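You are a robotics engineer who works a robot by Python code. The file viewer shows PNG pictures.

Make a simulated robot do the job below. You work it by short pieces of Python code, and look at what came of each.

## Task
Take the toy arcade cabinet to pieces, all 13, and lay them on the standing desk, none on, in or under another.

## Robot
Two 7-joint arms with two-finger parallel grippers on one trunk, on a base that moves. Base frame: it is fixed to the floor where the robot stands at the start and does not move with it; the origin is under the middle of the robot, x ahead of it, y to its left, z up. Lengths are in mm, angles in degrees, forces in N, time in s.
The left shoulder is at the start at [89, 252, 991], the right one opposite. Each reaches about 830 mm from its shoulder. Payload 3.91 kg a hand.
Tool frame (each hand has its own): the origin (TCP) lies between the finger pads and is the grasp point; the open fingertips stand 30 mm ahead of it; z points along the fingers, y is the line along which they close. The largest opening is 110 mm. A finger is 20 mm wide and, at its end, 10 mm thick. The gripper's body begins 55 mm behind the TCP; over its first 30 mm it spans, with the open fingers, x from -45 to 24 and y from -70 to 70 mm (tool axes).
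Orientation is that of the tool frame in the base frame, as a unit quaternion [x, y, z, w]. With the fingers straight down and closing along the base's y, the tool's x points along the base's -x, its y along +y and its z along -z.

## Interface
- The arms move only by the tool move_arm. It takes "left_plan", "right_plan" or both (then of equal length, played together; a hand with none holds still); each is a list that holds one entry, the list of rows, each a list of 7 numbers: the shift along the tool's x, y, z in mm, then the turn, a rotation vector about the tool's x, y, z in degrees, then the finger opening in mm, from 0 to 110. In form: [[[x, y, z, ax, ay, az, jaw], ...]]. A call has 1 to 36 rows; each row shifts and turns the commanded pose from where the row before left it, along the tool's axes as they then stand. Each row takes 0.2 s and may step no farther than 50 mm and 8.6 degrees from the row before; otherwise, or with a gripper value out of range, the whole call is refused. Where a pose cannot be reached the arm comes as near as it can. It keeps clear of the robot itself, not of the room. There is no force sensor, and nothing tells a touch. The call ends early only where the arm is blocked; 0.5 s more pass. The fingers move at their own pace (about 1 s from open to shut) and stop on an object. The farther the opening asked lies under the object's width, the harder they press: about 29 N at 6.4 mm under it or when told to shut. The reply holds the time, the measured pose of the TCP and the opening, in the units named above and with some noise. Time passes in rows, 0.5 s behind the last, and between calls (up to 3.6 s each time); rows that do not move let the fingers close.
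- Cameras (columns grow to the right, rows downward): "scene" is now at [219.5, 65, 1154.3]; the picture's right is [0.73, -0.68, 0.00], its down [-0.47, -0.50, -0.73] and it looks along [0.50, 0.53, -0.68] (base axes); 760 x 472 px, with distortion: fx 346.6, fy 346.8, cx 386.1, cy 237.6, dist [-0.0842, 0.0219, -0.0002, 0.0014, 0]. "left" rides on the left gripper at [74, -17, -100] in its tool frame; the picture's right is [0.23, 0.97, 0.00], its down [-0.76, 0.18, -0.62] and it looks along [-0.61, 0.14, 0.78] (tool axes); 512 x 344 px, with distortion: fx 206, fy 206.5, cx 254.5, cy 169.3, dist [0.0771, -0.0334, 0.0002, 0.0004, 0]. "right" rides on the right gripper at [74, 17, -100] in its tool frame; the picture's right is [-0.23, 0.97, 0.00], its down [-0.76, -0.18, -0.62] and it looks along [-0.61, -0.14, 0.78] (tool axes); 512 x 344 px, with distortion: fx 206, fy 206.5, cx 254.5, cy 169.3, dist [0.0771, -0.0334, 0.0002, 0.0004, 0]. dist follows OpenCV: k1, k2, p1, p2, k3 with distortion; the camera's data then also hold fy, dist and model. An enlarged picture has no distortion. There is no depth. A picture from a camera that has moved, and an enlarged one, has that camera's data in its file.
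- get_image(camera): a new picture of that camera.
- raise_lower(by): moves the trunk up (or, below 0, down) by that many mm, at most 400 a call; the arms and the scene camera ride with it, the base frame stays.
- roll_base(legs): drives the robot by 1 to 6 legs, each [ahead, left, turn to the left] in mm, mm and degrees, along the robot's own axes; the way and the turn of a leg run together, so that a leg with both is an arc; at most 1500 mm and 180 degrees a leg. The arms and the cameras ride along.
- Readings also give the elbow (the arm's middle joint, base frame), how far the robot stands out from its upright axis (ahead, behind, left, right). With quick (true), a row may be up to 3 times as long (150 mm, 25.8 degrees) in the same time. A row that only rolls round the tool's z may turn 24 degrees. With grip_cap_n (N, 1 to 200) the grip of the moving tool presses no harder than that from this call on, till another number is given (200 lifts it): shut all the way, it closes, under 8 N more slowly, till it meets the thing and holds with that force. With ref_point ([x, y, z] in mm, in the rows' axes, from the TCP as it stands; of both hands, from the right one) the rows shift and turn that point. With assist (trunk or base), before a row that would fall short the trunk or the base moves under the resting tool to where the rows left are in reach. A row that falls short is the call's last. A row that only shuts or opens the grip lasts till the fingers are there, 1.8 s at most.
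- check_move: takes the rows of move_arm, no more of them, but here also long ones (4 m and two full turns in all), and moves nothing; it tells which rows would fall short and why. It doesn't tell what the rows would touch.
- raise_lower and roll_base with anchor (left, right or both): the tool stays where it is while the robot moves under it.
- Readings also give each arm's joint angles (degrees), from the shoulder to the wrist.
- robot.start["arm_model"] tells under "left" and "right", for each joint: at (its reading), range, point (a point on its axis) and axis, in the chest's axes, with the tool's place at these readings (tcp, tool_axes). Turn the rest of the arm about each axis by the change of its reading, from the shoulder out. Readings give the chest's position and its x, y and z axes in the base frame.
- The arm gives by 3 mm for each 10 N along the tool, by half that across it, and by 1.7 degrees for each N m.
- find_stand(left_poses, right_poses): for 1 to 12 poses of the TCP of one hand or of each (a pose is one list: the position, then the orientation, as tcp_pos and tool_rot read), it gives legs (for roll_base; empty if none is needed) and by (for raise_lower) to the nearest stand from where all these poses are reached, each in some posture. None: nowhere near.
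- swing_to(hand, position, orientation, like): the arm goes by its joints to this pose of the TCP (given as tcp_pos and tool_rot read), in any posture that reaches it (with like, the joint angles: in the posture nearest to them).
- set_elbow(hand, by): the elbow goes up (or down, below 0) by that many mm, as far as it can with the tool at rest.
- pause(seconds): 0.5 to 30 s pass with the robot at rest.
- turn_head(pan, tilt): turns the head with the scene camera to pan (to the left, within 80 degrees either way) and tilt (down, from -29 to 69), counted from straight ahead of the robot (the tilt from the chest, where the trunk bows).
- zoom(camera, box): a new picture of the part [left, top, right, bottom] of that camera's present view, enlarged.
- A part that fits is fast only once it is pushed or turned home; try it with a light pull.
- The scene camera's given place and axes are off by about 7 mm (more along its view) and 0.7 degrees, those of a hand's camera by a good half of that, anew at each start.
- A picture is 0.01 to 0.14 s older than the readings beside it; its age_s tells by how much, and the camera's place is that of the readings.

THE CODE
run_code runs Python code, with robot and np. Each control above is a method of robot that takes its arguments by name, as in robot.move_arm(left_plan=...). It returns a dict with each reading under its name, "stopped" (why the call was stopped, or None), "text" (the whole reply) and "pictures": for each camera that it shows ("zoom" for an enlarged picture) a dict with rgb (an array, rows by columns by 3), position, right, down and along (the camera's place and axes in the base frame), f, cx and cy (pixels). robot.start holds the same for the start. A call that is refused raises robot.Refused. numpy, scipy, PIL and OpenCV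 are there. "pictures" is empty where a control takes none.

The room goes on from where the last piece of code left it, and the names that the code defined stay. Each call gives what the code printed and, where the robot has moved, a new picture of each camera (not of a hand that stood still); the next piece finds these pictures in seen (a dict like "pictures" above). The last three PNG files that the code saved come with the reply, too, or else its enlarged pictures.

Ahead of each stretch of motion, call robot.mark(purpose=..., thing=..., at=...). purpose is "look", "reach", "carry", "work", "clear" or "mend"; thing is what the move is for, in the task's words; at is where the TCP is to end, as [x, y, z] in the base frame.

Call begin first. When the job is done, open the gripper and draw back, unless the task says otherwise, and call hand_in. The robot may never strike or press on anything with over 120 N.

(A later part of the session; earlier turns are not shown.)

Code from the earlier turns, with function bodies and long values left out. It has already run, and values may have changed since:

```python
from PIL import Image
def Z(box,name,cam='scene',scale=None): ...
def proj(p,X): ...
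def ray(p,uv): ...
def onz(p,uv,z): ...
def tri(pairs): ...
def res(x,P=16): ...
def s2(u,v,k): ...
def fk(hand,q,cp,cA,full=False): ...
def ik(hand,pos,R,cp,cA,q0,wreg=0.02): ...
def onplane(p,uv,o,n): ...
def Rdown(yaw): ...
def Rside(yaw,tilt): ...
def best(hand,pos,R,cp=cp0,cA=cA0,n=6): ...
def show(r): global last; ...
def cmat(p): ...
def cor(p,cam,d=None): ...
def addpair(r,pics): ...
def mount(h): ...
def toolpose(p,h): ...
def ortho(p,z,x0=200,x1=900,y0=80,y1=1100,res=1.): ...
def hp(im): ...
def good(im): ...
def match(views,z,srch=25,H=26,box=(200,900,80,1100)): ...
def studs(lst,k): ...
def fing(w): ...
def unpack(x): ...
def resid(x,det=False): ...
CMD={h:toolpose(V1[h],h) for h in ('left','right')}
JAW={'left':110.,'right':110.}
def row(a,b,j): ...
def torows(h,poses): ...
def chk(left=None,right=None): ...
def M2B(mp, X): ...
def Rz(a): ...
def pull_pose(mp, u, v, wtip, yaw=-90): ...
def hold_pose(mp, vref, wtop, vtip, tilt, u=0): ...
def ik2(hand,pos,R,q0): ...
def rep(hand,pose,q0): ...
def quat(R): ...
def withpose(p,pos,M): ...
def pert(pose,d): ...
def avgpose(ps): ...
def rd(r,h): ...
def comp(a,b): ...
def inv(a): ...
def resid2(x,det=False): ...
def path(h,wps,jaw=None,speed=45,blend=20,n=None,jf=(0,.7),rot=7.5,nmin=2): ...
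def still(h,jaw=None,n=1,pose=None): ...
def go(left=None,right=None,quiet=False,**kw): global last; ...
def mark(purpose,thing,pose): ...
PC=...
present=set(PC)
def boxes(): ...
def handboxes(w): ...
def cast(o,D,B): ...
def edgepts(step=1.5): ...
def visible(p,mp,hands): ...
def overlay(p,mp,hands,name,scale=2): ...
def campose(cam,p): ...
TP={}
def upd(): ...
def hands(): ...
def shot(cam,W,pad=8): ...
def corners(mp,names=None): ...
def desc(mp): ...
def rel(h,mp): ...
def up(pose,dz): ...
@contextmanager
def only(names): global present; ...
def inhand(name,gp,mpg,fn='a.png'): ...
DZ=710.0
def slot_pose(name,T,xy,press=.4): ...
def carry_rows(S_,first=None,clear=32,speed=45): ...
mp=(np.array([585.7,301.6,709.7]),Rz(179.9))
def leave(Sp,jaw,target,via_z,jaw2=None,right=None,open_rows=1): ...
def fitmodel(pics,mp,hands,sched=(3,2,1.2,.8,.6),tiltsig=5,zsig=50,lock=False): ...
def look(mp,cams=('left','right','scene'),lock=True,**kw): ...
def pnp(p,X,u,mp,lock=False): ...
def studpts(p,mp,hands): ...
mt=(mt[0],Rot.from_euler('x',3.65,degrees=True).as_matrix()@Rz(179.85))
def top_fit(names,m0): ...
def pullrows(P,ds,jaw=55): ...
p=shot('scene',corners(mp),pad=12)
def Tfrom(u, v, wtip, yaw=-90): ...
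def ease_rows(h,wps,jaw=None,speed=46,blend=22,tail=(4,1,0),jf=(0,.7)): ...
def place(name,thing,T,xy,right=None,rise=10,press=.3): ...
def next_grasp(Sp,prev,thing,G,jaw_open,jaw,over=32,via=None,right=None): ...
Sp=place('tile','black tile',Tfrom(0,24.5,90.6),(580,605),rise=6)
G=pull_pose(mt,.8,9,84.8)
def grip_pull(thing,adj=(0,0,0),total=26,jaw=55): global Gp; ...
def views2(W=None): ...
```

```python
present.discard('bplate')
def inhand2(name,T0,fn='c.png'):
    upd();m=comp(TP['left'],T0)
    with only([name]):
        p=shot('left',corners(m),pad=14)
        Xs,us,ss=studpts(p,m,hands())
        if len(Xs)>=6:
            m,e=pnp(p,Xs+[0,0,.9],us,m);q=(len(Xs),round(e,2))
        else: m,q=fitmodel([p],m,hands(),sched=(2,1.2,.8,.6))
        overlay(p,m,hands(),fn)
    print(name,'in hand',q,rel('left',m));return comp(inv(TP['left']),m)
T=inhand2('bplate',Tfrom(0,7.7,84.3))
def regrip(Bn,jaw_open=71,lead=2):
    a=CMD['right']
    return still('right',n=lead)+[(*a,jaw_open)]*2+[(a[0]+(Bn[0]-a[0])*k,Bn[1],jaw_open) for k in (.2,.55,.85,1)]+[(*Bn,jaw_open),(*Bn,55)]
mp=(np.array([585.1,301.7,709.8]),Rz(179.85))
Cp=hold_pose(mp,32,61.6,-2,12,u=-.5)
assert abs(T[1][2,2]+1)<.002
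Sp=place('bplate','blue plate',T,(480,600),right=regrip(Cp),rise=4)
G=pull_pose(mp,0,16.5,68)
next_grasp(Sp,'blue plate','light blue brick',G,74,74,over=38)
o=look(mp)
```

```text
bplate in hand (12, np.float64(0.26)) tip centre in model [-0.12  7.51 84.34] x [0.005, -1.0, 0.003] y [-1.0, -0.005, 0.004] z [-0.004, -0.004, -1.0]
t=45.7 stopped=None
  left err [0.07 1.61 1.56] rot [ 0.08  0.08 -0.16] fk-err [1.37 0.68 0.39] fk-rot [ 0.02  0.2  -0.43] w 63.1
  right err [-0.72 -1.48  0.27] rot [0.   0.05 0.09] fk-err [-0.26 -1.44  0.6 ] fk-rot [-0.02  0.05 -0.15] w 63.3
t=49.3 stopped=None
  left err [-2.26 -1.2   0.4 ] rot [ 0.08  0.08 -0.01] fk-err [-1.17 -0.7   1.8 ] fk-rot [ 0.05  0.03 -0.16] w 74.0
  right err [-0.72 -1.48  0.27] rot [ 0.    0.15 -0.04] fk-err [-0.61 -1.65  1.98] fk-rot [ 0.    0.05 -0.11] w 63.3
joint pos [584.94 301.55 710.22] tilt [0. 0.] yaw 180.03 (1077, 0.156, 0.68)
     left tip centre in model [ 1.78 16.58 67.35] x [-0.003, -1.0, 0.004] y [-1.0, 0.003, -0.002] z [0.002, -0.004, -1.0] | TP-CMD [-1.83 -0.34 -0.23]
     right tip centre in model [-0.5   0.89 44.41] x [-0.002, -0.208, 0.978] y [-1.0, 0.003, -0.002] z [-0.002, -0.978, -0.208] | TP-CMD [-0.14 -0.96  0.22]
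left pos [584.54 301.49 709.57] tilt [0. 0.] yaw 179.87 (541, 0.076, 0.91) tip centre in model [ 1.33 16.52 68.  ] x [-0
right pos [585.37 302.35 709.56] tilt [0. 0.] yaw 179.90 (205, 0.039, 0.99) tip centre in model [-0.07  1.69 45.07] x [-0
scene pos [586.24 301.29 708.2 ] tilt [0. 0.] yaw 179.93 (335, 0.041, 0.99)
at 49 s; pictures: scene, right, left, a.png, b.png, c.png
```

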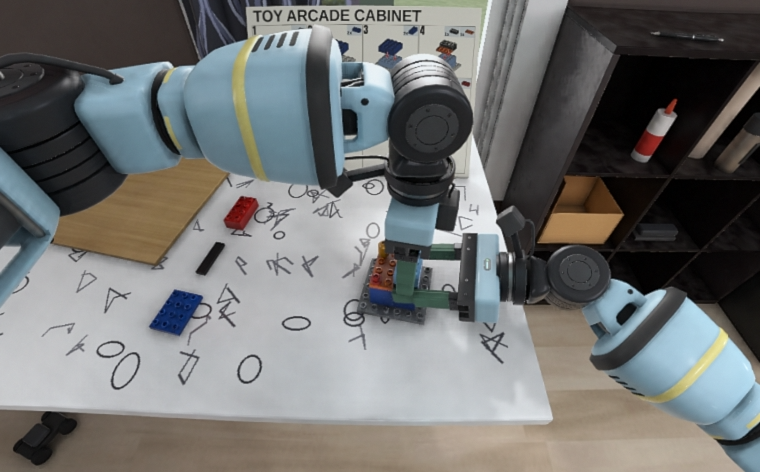

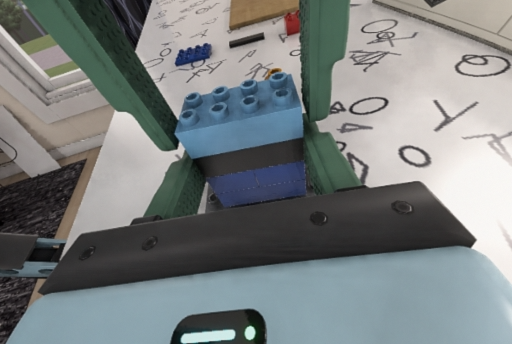

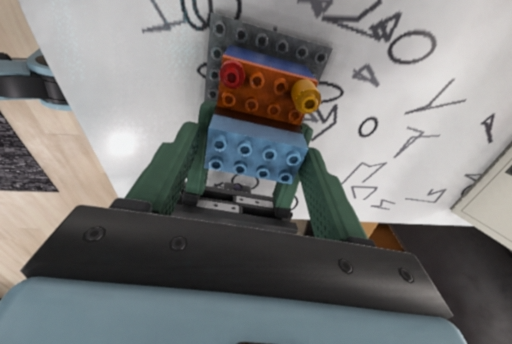

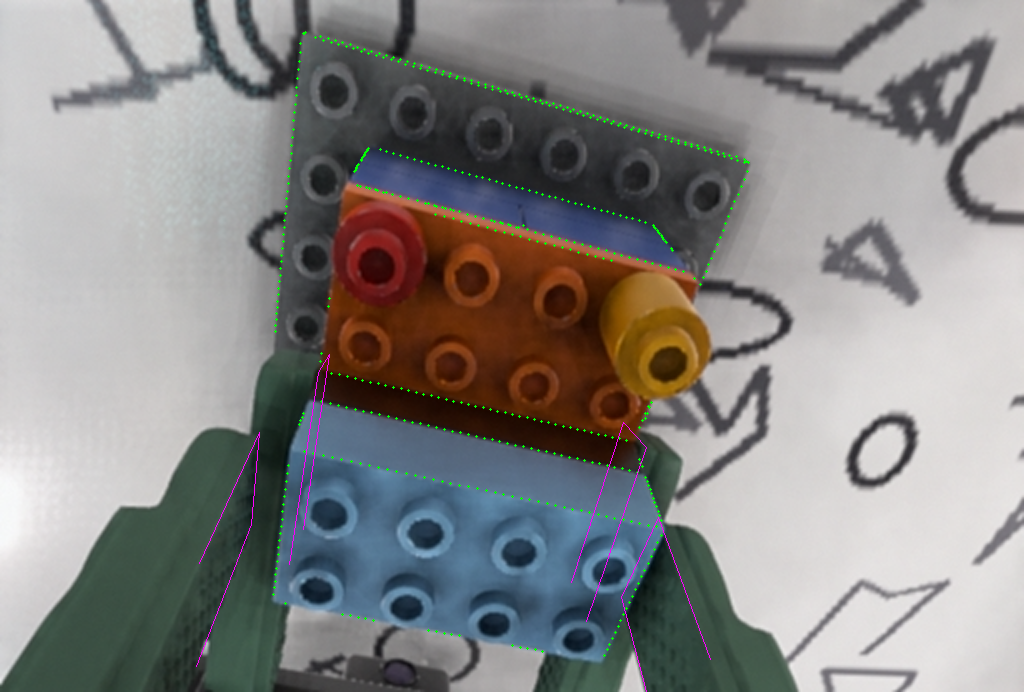

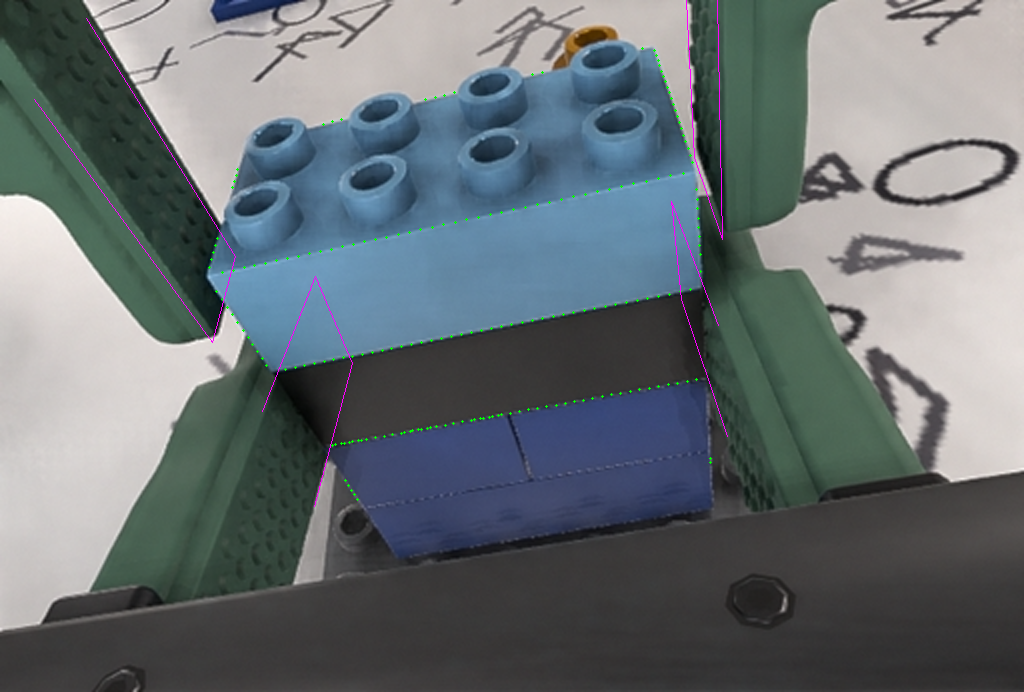

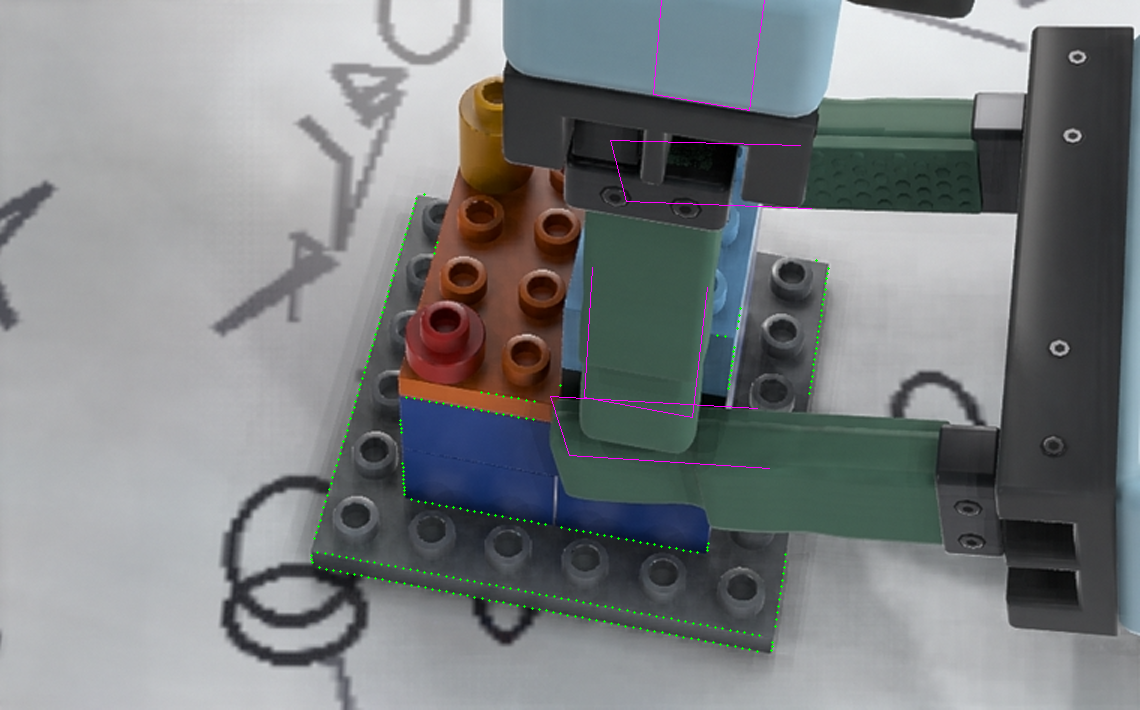

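```python
r=grip_pull('light blue brick',adj=(1,0,0),total=26);views2()
T=inhand2('lblue',Tfrom(0,16.5,68))
```

```text
t=50.0 stopped=None
  left err [-1.46 -0.1  -0.5 ] rot [ 0.08 -0.08 -0.01] fk-err [-0.82 -0.24  1.85] fk-rot [ 0.07 -0.08 -0.07] w 63.0
  right err [-1.02 -1.38  0.27] rot [0.   0.05 0.09] fk-err [-0.61 -1.65  1.98] fk-rot [ 0.    0.05 -0.11] w 63.3
t=52.3 stopped=None
  left err [-0.66  0.4  -0.9 ] rot [ 0.08  0.08 -0.01] fk-err [ 1.35 -0.2  -1.57] fk-rot [ 0.05  0.07 -0.09] w 63.0
  right err [-0.62 -1.48  0.17] rot [ 0.    0.15 -0.04] fk-err [ 0.03 -2.03 -1.05] fk-rot [-0.08  0.23 -0.19] w 63.3
lblue in hand (8, np.float64(0.25)) tip centre in model [-0.28 16.   68.04] x [0.006, -1.0, 0.019] y [-1.0, -0.006, 0.009] z [-0.009, -0.019, -1.0]
at 52 s; pictures: scene, left, a.png, b.png, c.png
```

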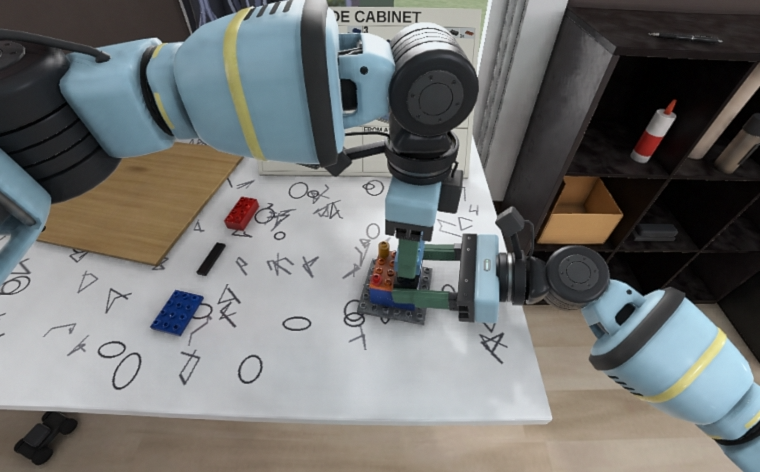

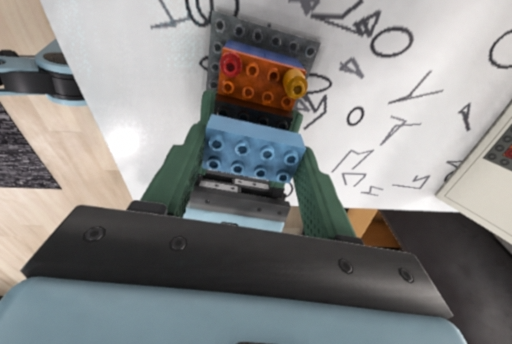

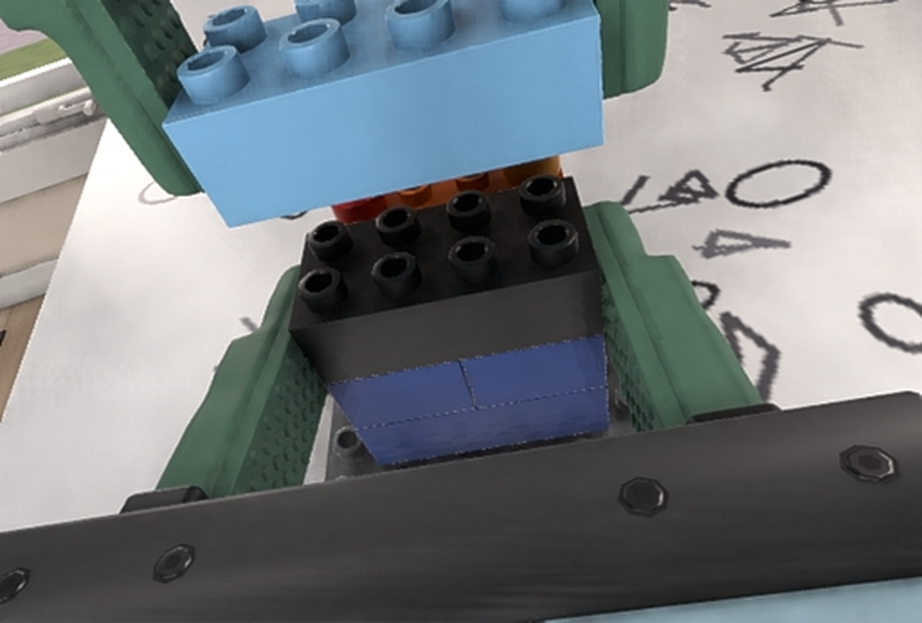

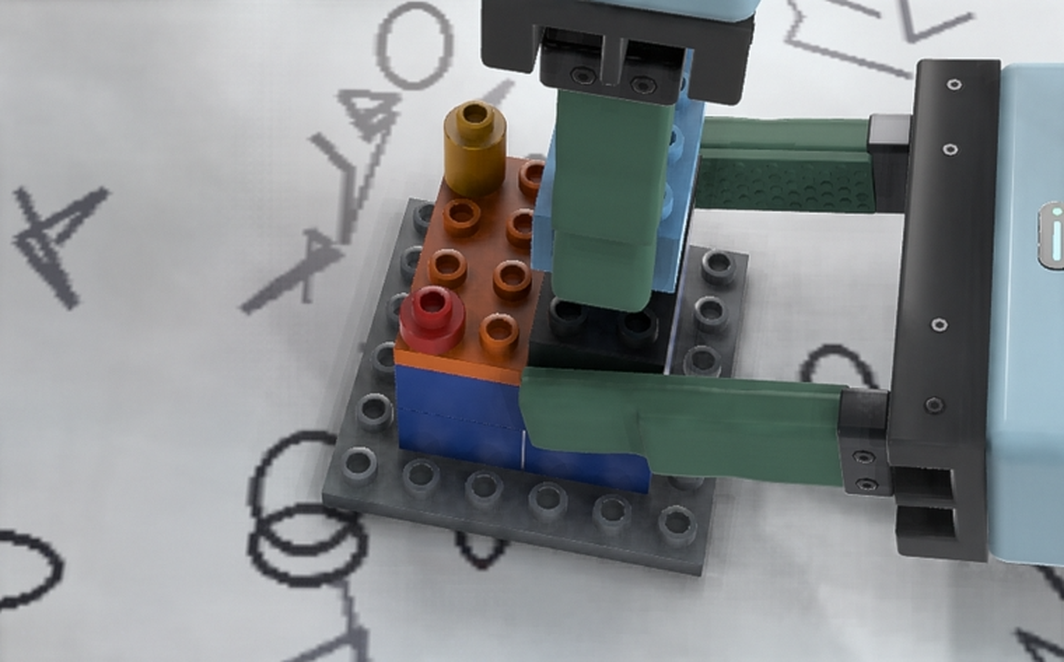

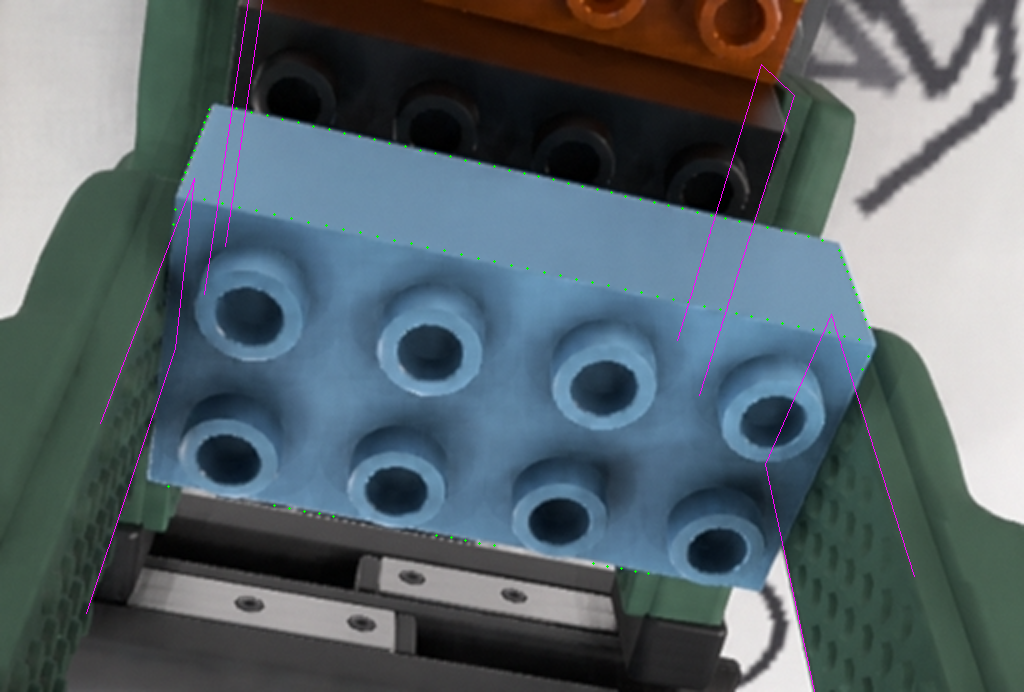

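```python
present.discard('lblue')
Sp=place('lblue','light blue brick',T,(680,535),rise=8)
G=pull_pose(mp,-24,-24,58.5)
next_grasp(Sp,'light blue brick','yellow round brick',G,74,28,over=36)
o=look(mp)
```

```text
t=55.2 stopped=None
  left err [ 0.28 -0.77 -1.34] rot [ 0.    0.   -0.16] fk-err [ 1.26 -1.76 -1.68] fk-rot [-0.05  0.05 -0.36] w 63.0
  right err [-0.72 -1.48  0.17] rot [ 0.    0.15 -0.04] fk-err [-0.41 -1.18 -1.34] fk-rot [ 0.03  0.31 -0.21] w 63.3
t=58.9 stopped=None
  left err [ 0.94 -2.84 -0.5 ] rot [-0.   -0.16  0.07] fk-err [ 1.53 -2.07 -2.22] fk-rot [ 0.01 -0.07 -0.19] w 28.4
  right err [-0.62 -1.48  0.17] rot [ 0.    0.15 -0.04] fk-err [ 0.03 -2.03 -1.05] fk-rot [-0.08  0.23 -0.19] w 63.3
joint pos [585.14 301.41 710.16] tilt [0. 0.] yaw 180.04 (966, 0.116, 0.74)
     left tip centre in model [-25.19 -22.84  57.31] x [-0.003, -1.0, 0.001] y [-1.0, 0.003, 0.002] z [-0.002, -0.001, -1.0] | TP-CMD [ 1.08 -1.39 -0.84]
     right tip centre in model [-0.4   0.73 44.4 ] x [-0.003, -0.208, 0.978] y [-1.0, 0.003, -0.002] z [-0.003, -0.978, -0.208] | TP-CMD [-0.04 -0.94  0.16]
left pos [584.8  301.21 709.57] tilt [0. 0.] yaw 179.89 (410, 0.047, 0.99) tip centre in model [-25.47 -23.11  57.89] x 
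right pos [585.45 302.83 708.99] tilt [0. 0.] yaw 179.88 (132, 0.039, 0.97) tip centre in model [-0.1   2.15 45.57] x [-0
scene pos [586.35 301.27 708.21] tilt [0. 0.] yaw 179.92 (414, 0.043, 0.99)
at 59 s; pictures: scene, left, a.png, b.png, c.png
```

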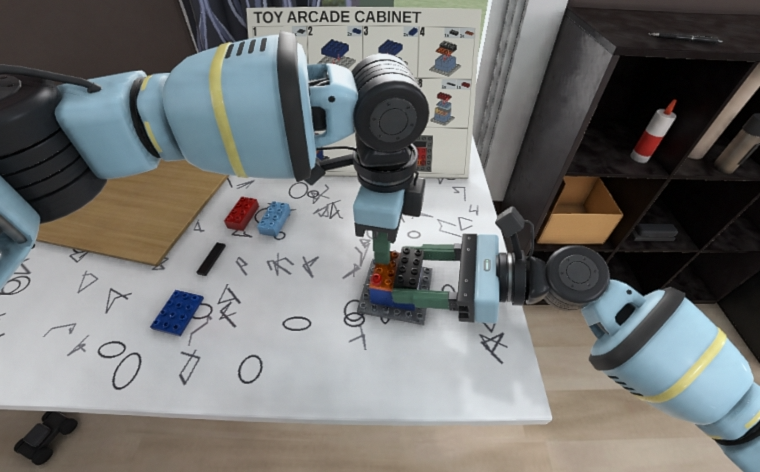

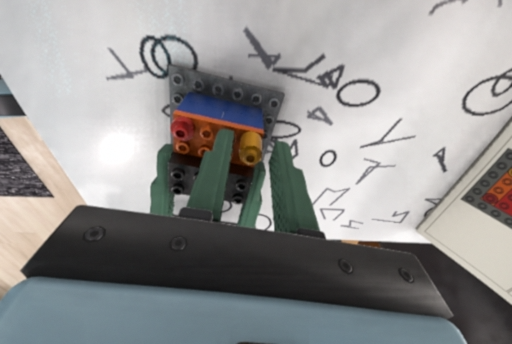

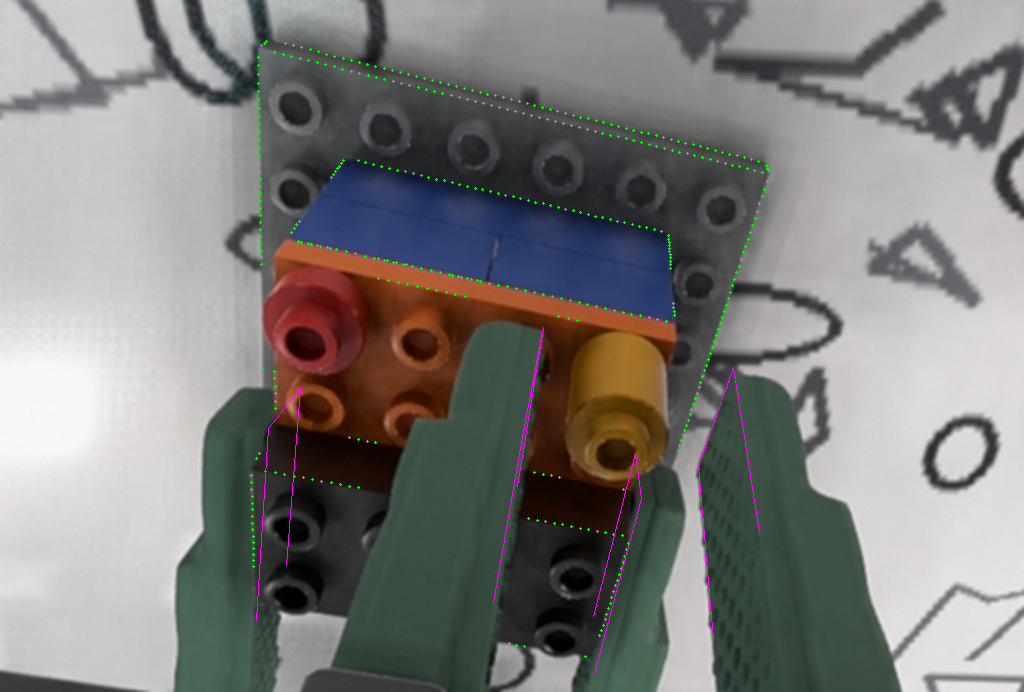

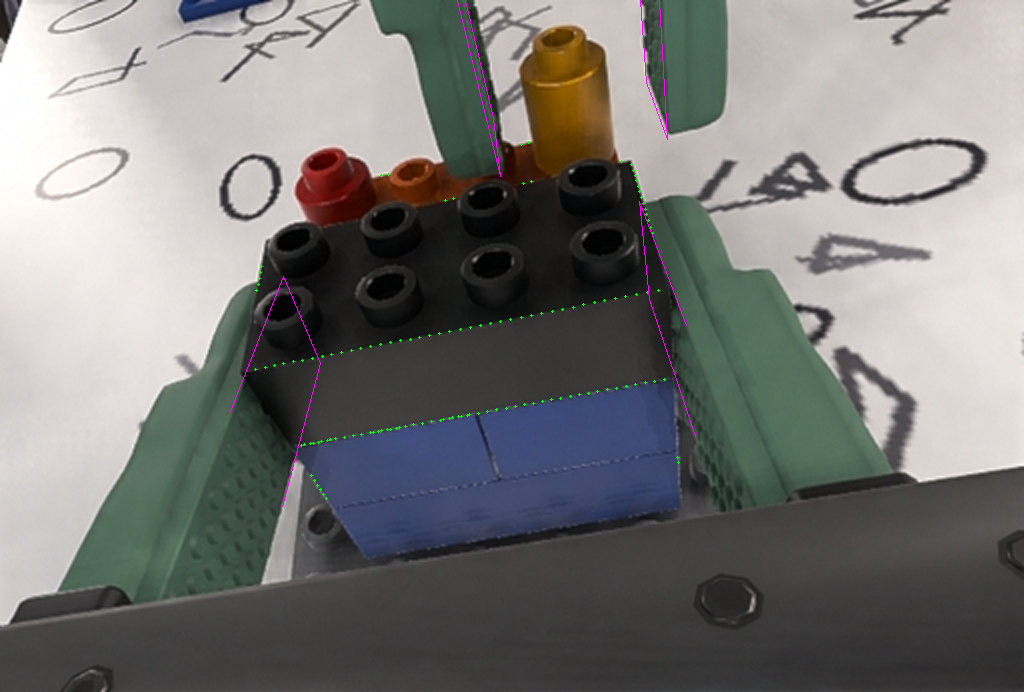

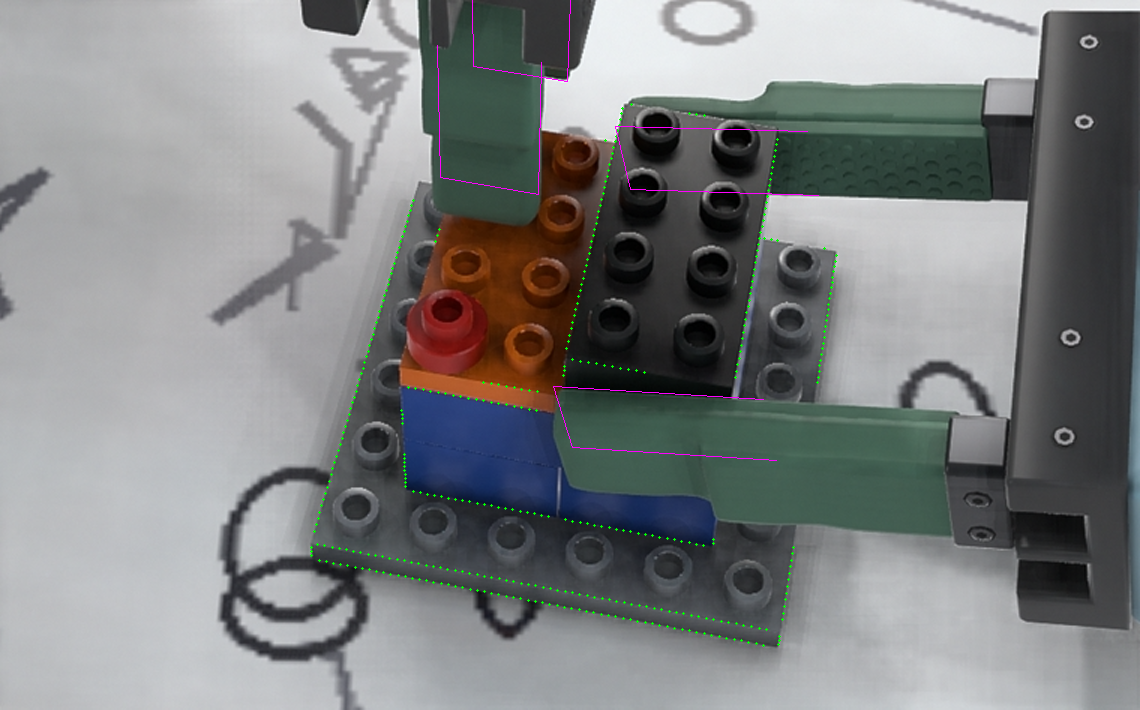

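```python
r=grip_pull('yellow round brick',adj=(-1.2,.6,0),total=16,jaw=7);views2()
```

```text
t=59.6 stopped=None
  left err [ 1.44 -2.04  1.4 ] rot [ 0.08 -0.24  0.07] fk-err [ 1.64 -1.87 -0.29] fk-rot [-0.09 -0.19 -0.1 ] w 14.3
  right err [-0.82 -1.48  0.17] rot [0.   0.18 0.19] fk-err [-0.38 -2.03 -1.81] fk-rot [-0.08  0.24 -0.17] w 63.3
t=61.1 stopped=None
  left err [-0.36  0.36 -0.1 ] rot [-0.   -0.16  0.07] fk-err [ 1.1  -0.22 -1.54] fk-rot [ 0.06 -0.06 -0.2 ] w 14.3
  right err [-0.72 -1.48  0.17] rot [ 0.12  0.14 -0.15] fk-err [-0.07 -2.01 -1.68] fk-rot [-0.04  0.31 -0.28] w 63.3
at 61 s; pictures: scene, left, a.png, b.png
```

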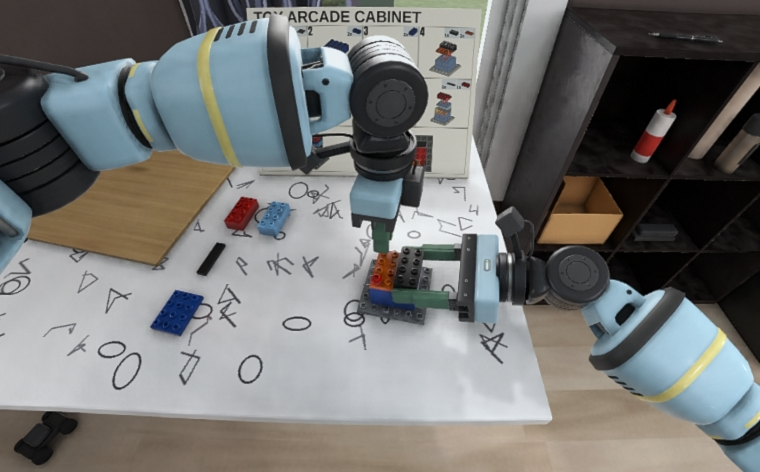

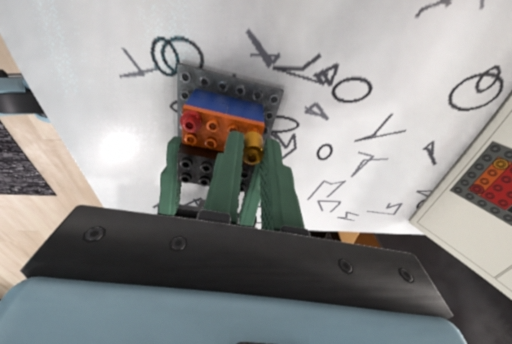

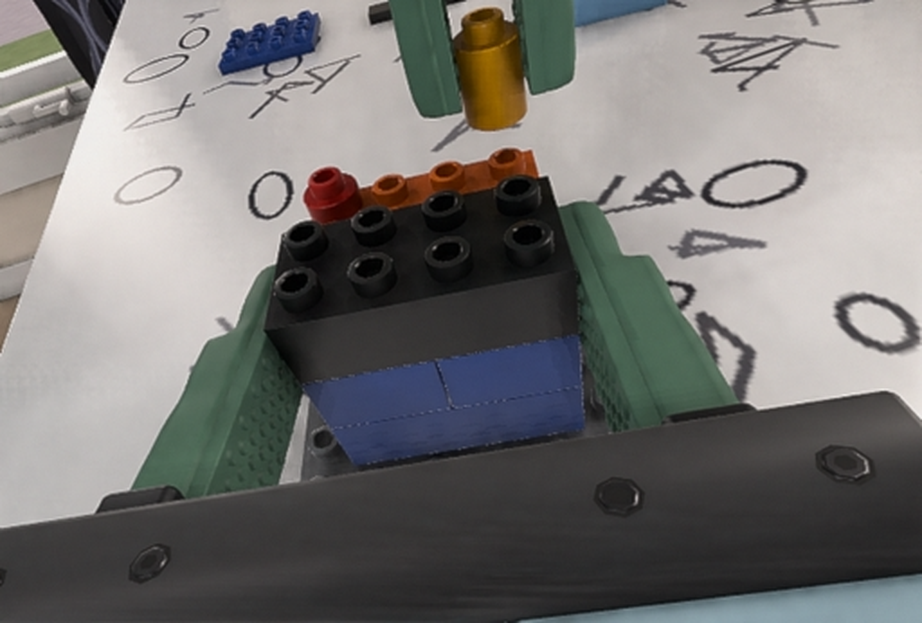

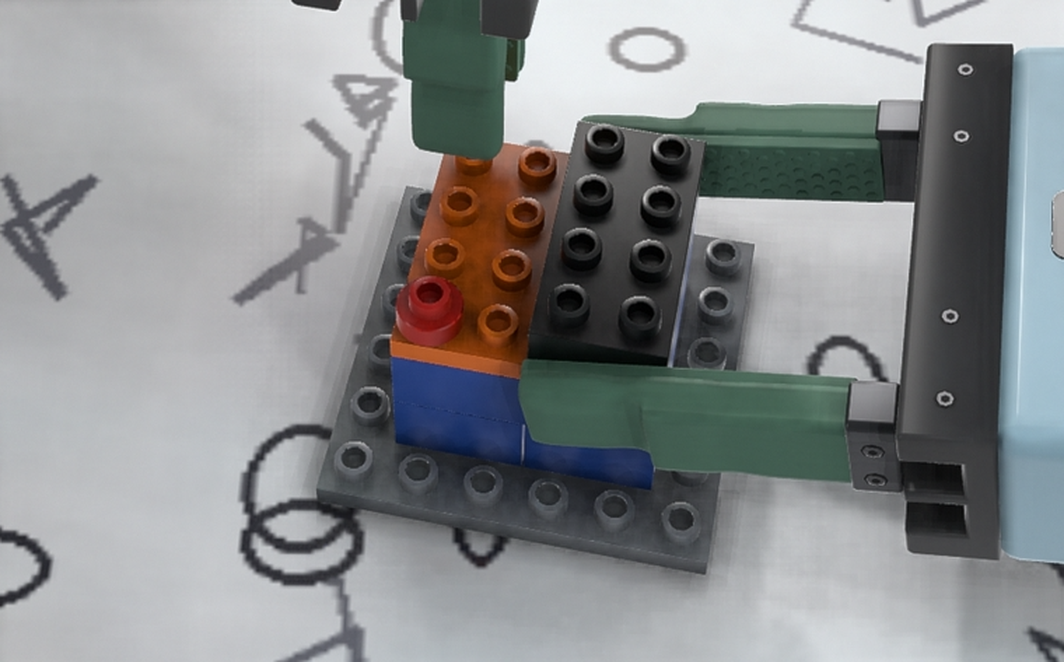

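```python
present.discard('yellow')
Sp=place('yellow','yellow round brick',Tfrom(-24,-24,58.4),(600,548),rise=8,press=.2)
bo=6/np.sqrt(2)
G=pull_pose(mp,24+bo,-24-bo,58.5,yaw=-45)
next_grasp(Sp,'yellow round brick','red round button',G,28,25,over=30)
o=look(mp)
```

```text
t=63.3 stopped=None
  left err [ 0.  -0.8  1.6] rot [-0.   -0.16 -0.08] fk-err [ 2.15 -1.1  -0.26] fk-rot [-0.03 -0.06 -0.27] w 14.3
  right err [-0.72 -1.48  0.17] rot [ 0.12  0.14 -0.15] fk-err [-0.21 -1.7  -0.44] fk-rot [ 0.    0.27 -0.22] w 63.3
t=66.9 stopped=None
  left err [ 0.47 -1.02 -0.3 ] rot [ 0.02 -0.26 -0.24] fk-err [ 1.09  0.02 -2.96] fk-rot [ 0.12 -0.05 -0.45] w 25.1
  right err [-0.72 -1.48  0.17] rot [ 0.12  0.14 -0.15] fk-err [-0.58 -1.51 -2.71] fk-rot [-0.06  0.28 -0.15] w 63.3
joint pos [585.39 301.32 709.99] tilt [0. 0.] yaw 179.91 (843, 0.151, 0.68)
     left tip centre in model [ 26.98 -28.91  57.48] x [0.703, -0.711, -0.002] y [-0.711, -0.703, 0.003] z [-0.004, -0.001, -1.0] | TP-CMD [ 1.4   0.23 -0.83]
     right tip centre in model [-0.13  0.68 44.59] x [-0.003, -0.207, 0.978] y [-1.0, 0.002, -0.002] z [-0.001, -0.978, -0.207] | TP-CMD [-0.09 -0.99  0.16]
left pos [585.95 301.05 708.96] tilt [0. 0.] yaw 179.82 (411, 0.061, 0.9) tip centre in model [ 27.6  -29.13  58.51] x 
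right pos [585.47 302.78 708.96] tilt [0. 0.] yaw 179.82 (149, 0.036, 0.98) tip centre in model [-0.05  2.14 45.63] x [-0
scene pos [586.27 301.2  708.19] tilt [0. 0.] yaw 179.93 (274, 0.039, 0.98)
at 67 s; pictures: scene, left, a.png, b.png, c.png
```

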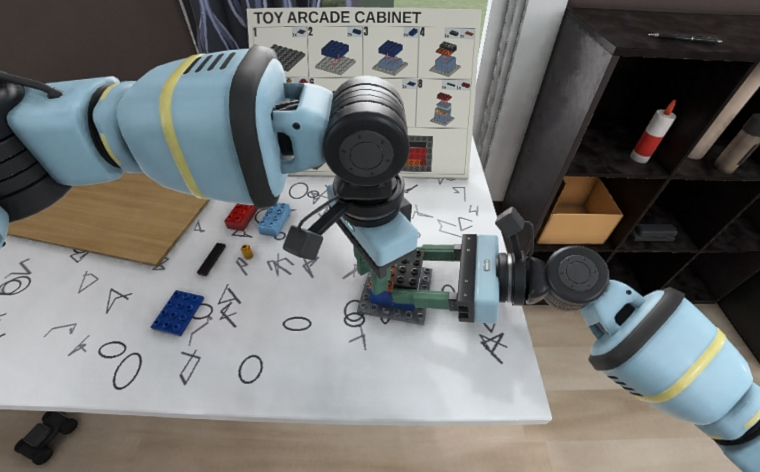

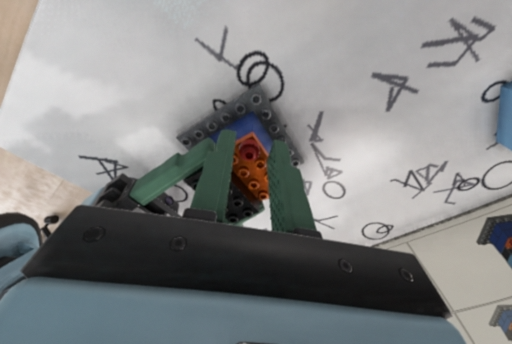

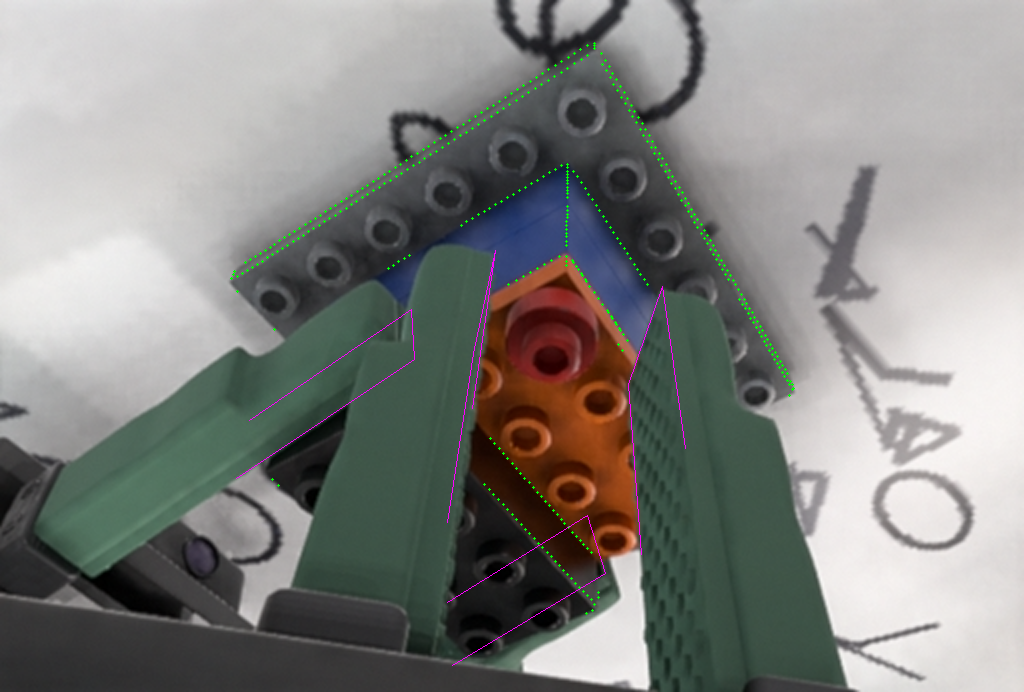

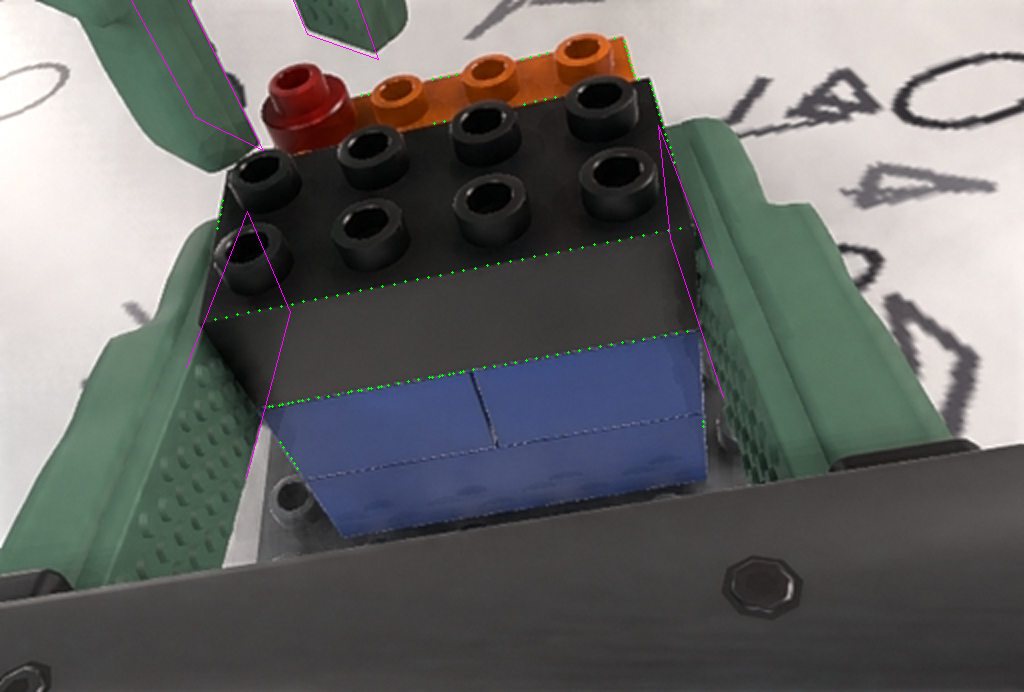

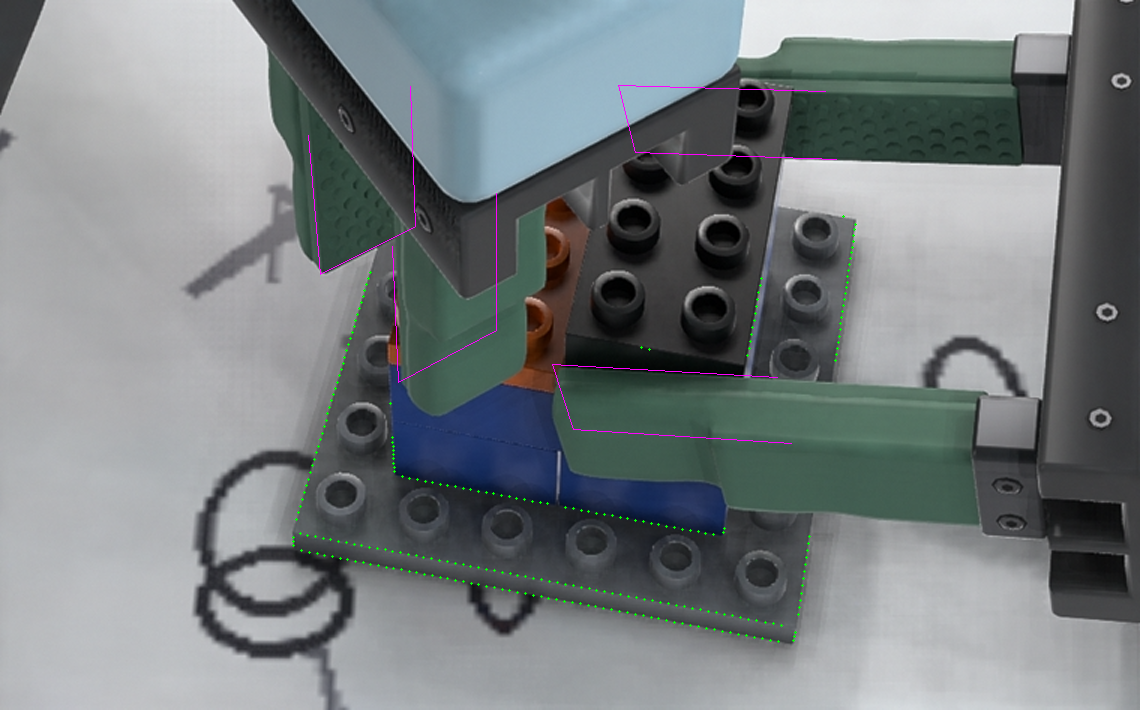

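```python
a=CMD['left'];G=(a[0]+[-.6,-.6,-5.6],a[1])
mark('reach','red round button',G)
go(left=[(a[0]+[-.6,-.6,-2.5],a[1],25),(a[0]+[-.6,-.6,-4.8],a[1],25),(*G,25)])
r=grip_pull('red round button',total=18,jaw=7);views2()
p=shot('left',M2B(TP['left'],[(0,-15,10),(0,15,40),(-15,0,30),(10,0,30)]),pad=20);Image.fromarray(p['rgb']).resize((922,623),Image.LANCZOS).save('c.png')
```

```text
t=67.8 stopped=None
  left err [0.07 0.08 0.1 ] rot [ 0.02 -0.26 -0.24] fk-err [ 1.05 -0.36 -2.84] fk-rot [ 0.07 -0.13 -0.29] w 25.1
  right err [-0.72 -1.48  0.17] rot [ 0.12  0.14 -0.15] fk-err [-0.58 -1.51 -2.71] fk-rot [-0.06  0.28 -0.15] w 63.3
t=68.4 stopped=None
  left err [0.27 0.48 0.1 ] rot [ 0.12 -0.3  -0.24] fk-err [ 0.9  -0.03 -3.42] fk-rot [ 0.16 -0.08 -0.28] w 14.6
  right err [-0.92 -1.58  0.17] rot [0.12 0.16 0.08] fk-err [-0.98 -1.5  -2.64] fk-rot [-0.03  0.28 -0.03] w 63.3
t=69.7 stopped=None
  left err [ 0.37 -1.22  0.8 ] rot [ 0.02 -0.26 -0.24] fk-err [ 0.94 -0.69 -2.65] fk-rot [ 0.09 -0.12 -0.36] w 14.6
  right err [-0.72 -1.48  0.17] rot [0.05 0.23 0.13] fk-err [-0.58 -1.51 -2.71] fk-rot [-0.06  0.28 -0.15] w 63.3
at 70 s; pictures: scene, left, a.png, b.png, c.png
```

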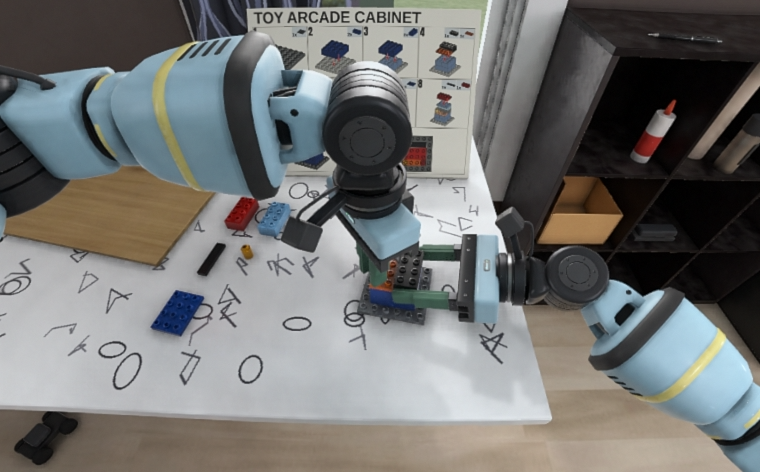

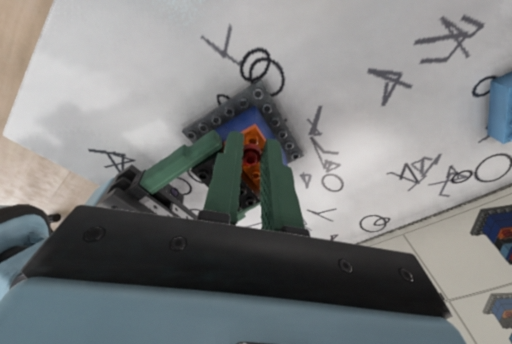

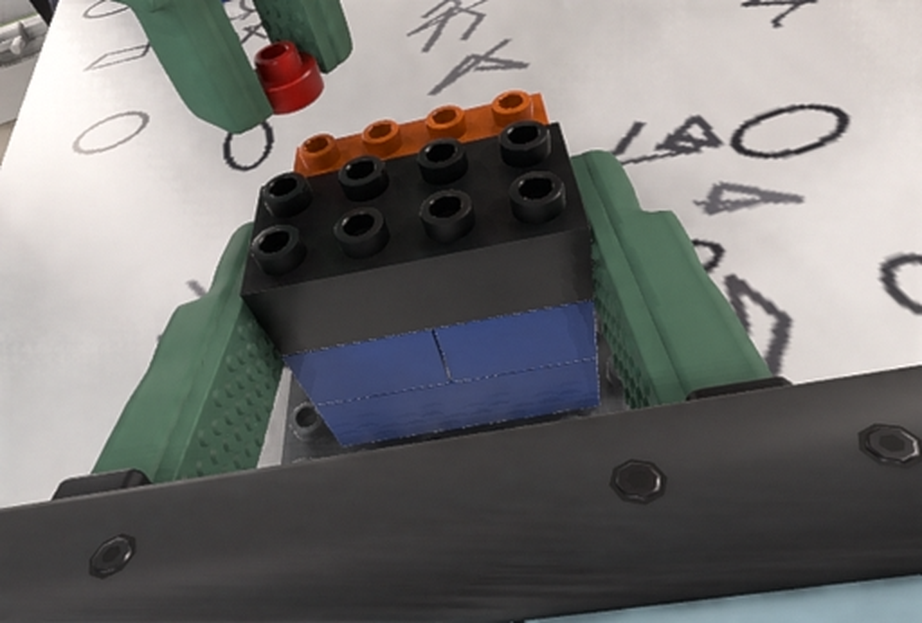

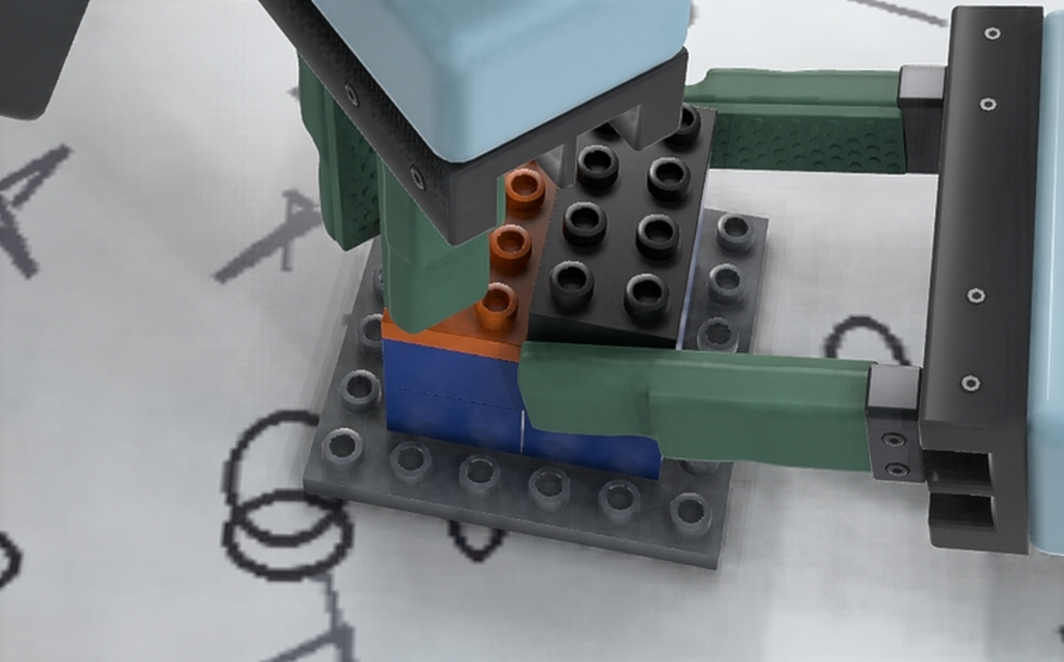

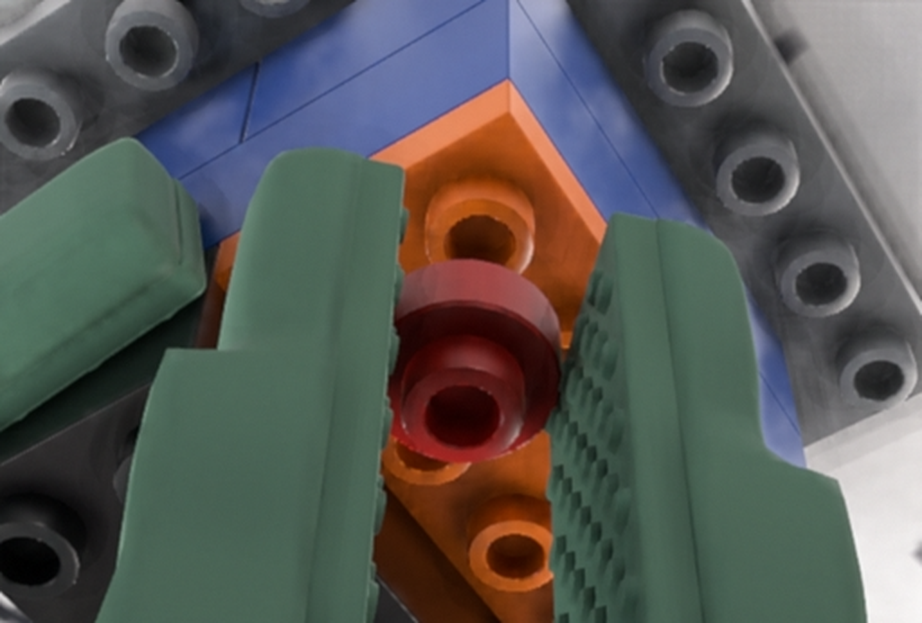

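```python
present.discard('button')
def slot_pose(name,T,xy,press=.4):
    R=CMD['left'][1]; yaw=np.degrees(np.arctan2(R[1,0],R[0,0])); R=Rdown(round(yaw/45)*45)
    b=PC[name]; c=M2B(T,[(b[0]+b[1])/2,(b[2]+b[3])/2,b[4]])
    return np.array([xy[0],xy[1],DZ-press])-R@c,R
Sp=place('button','red round button',Tfrom(24+bo,-24-bo,52.8,-45),(548,548),rise=8,press=.3,right=still('right',n=2)+still('right',110))
mp=(np.array([585.2,301.6,709.8]),Rz(179.88))
G=pull_pose(mp,0,15.5,49)
next_grasp(Sp,'red round button','black brick',G,26,74,over=38)
o=look(mp)
```

```text
t=72.3 stopped=None
  left err [ 0.34 -0.74 -0.8 ] rot [ 0.02 -0.26 -0.39] fk-err [ 2.11 -0.96 -2.55] fk-rot [ 0.04 -0.15 -0.6 ] w 14.6
  right err [-0.62 -1.78  0.27] rot [-0.11  0.17  0.08] fk-err [-0.58 -1.51 -2.71] fk-rot [-0.06  0.28 -0.15] w 110.0
t=76.0 stopped=None
  left err [ 0.03 -1.4   1.  ] rot [-0.16  0.    0.12] fk-err [-0.07 -2.33 -0.2 ] fk-rot [-0.24  0.04 -0.3 ] w 73.8
  right err [-0.62 -1.58  0.27] rot [0.   0.18 0.19] fk-err [ 0.03 -2.03 -1.05] fk-rot [-0.08  0.23 -0.19] w 110.0
joint pos [585.35 301.5  709.85] tilt [0. 0.] yaw 180.00 (1022, 0.13, 0.72)
     left tip centre in model [ 0.03 16.65 49.97] x [-0.002, -1.0, -0.002] y [-1.0, 0.002, -0.0] z [0.0, 0.002, -1.0] | TP-CMD [ 0.16 -1.18  1.02]
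     right tip centre in model [-0.18  0.92 44.8 ] x [-0.002, -0.208, 0.978] y [-1.0, 0.0, -0.002] z [0.0, -0.978, -0.208] | TP-CMD [ 0.01 -1.04  0.25]
left pos [585.26 301.54 709.81] tilt [0. 0.] yaw 179.92 (533, 0.029, 0.9) tip centre in model [-0.08 16.69 50.  ] x [-0
right pos [585.46 302.3  709.17] tilt [0. 0.] yaw 179.93 (219, 0.006, 0.98) tip centre in model [-0.08  1.73 45.48] x [-0
scene pos [586.42 300.98 707.98] tilt [0. 0.] yaw 179.95 (275, 0.041, 0.95)
at 76 s; pictures: scene, right, left, a.png, b.png, c.png
```

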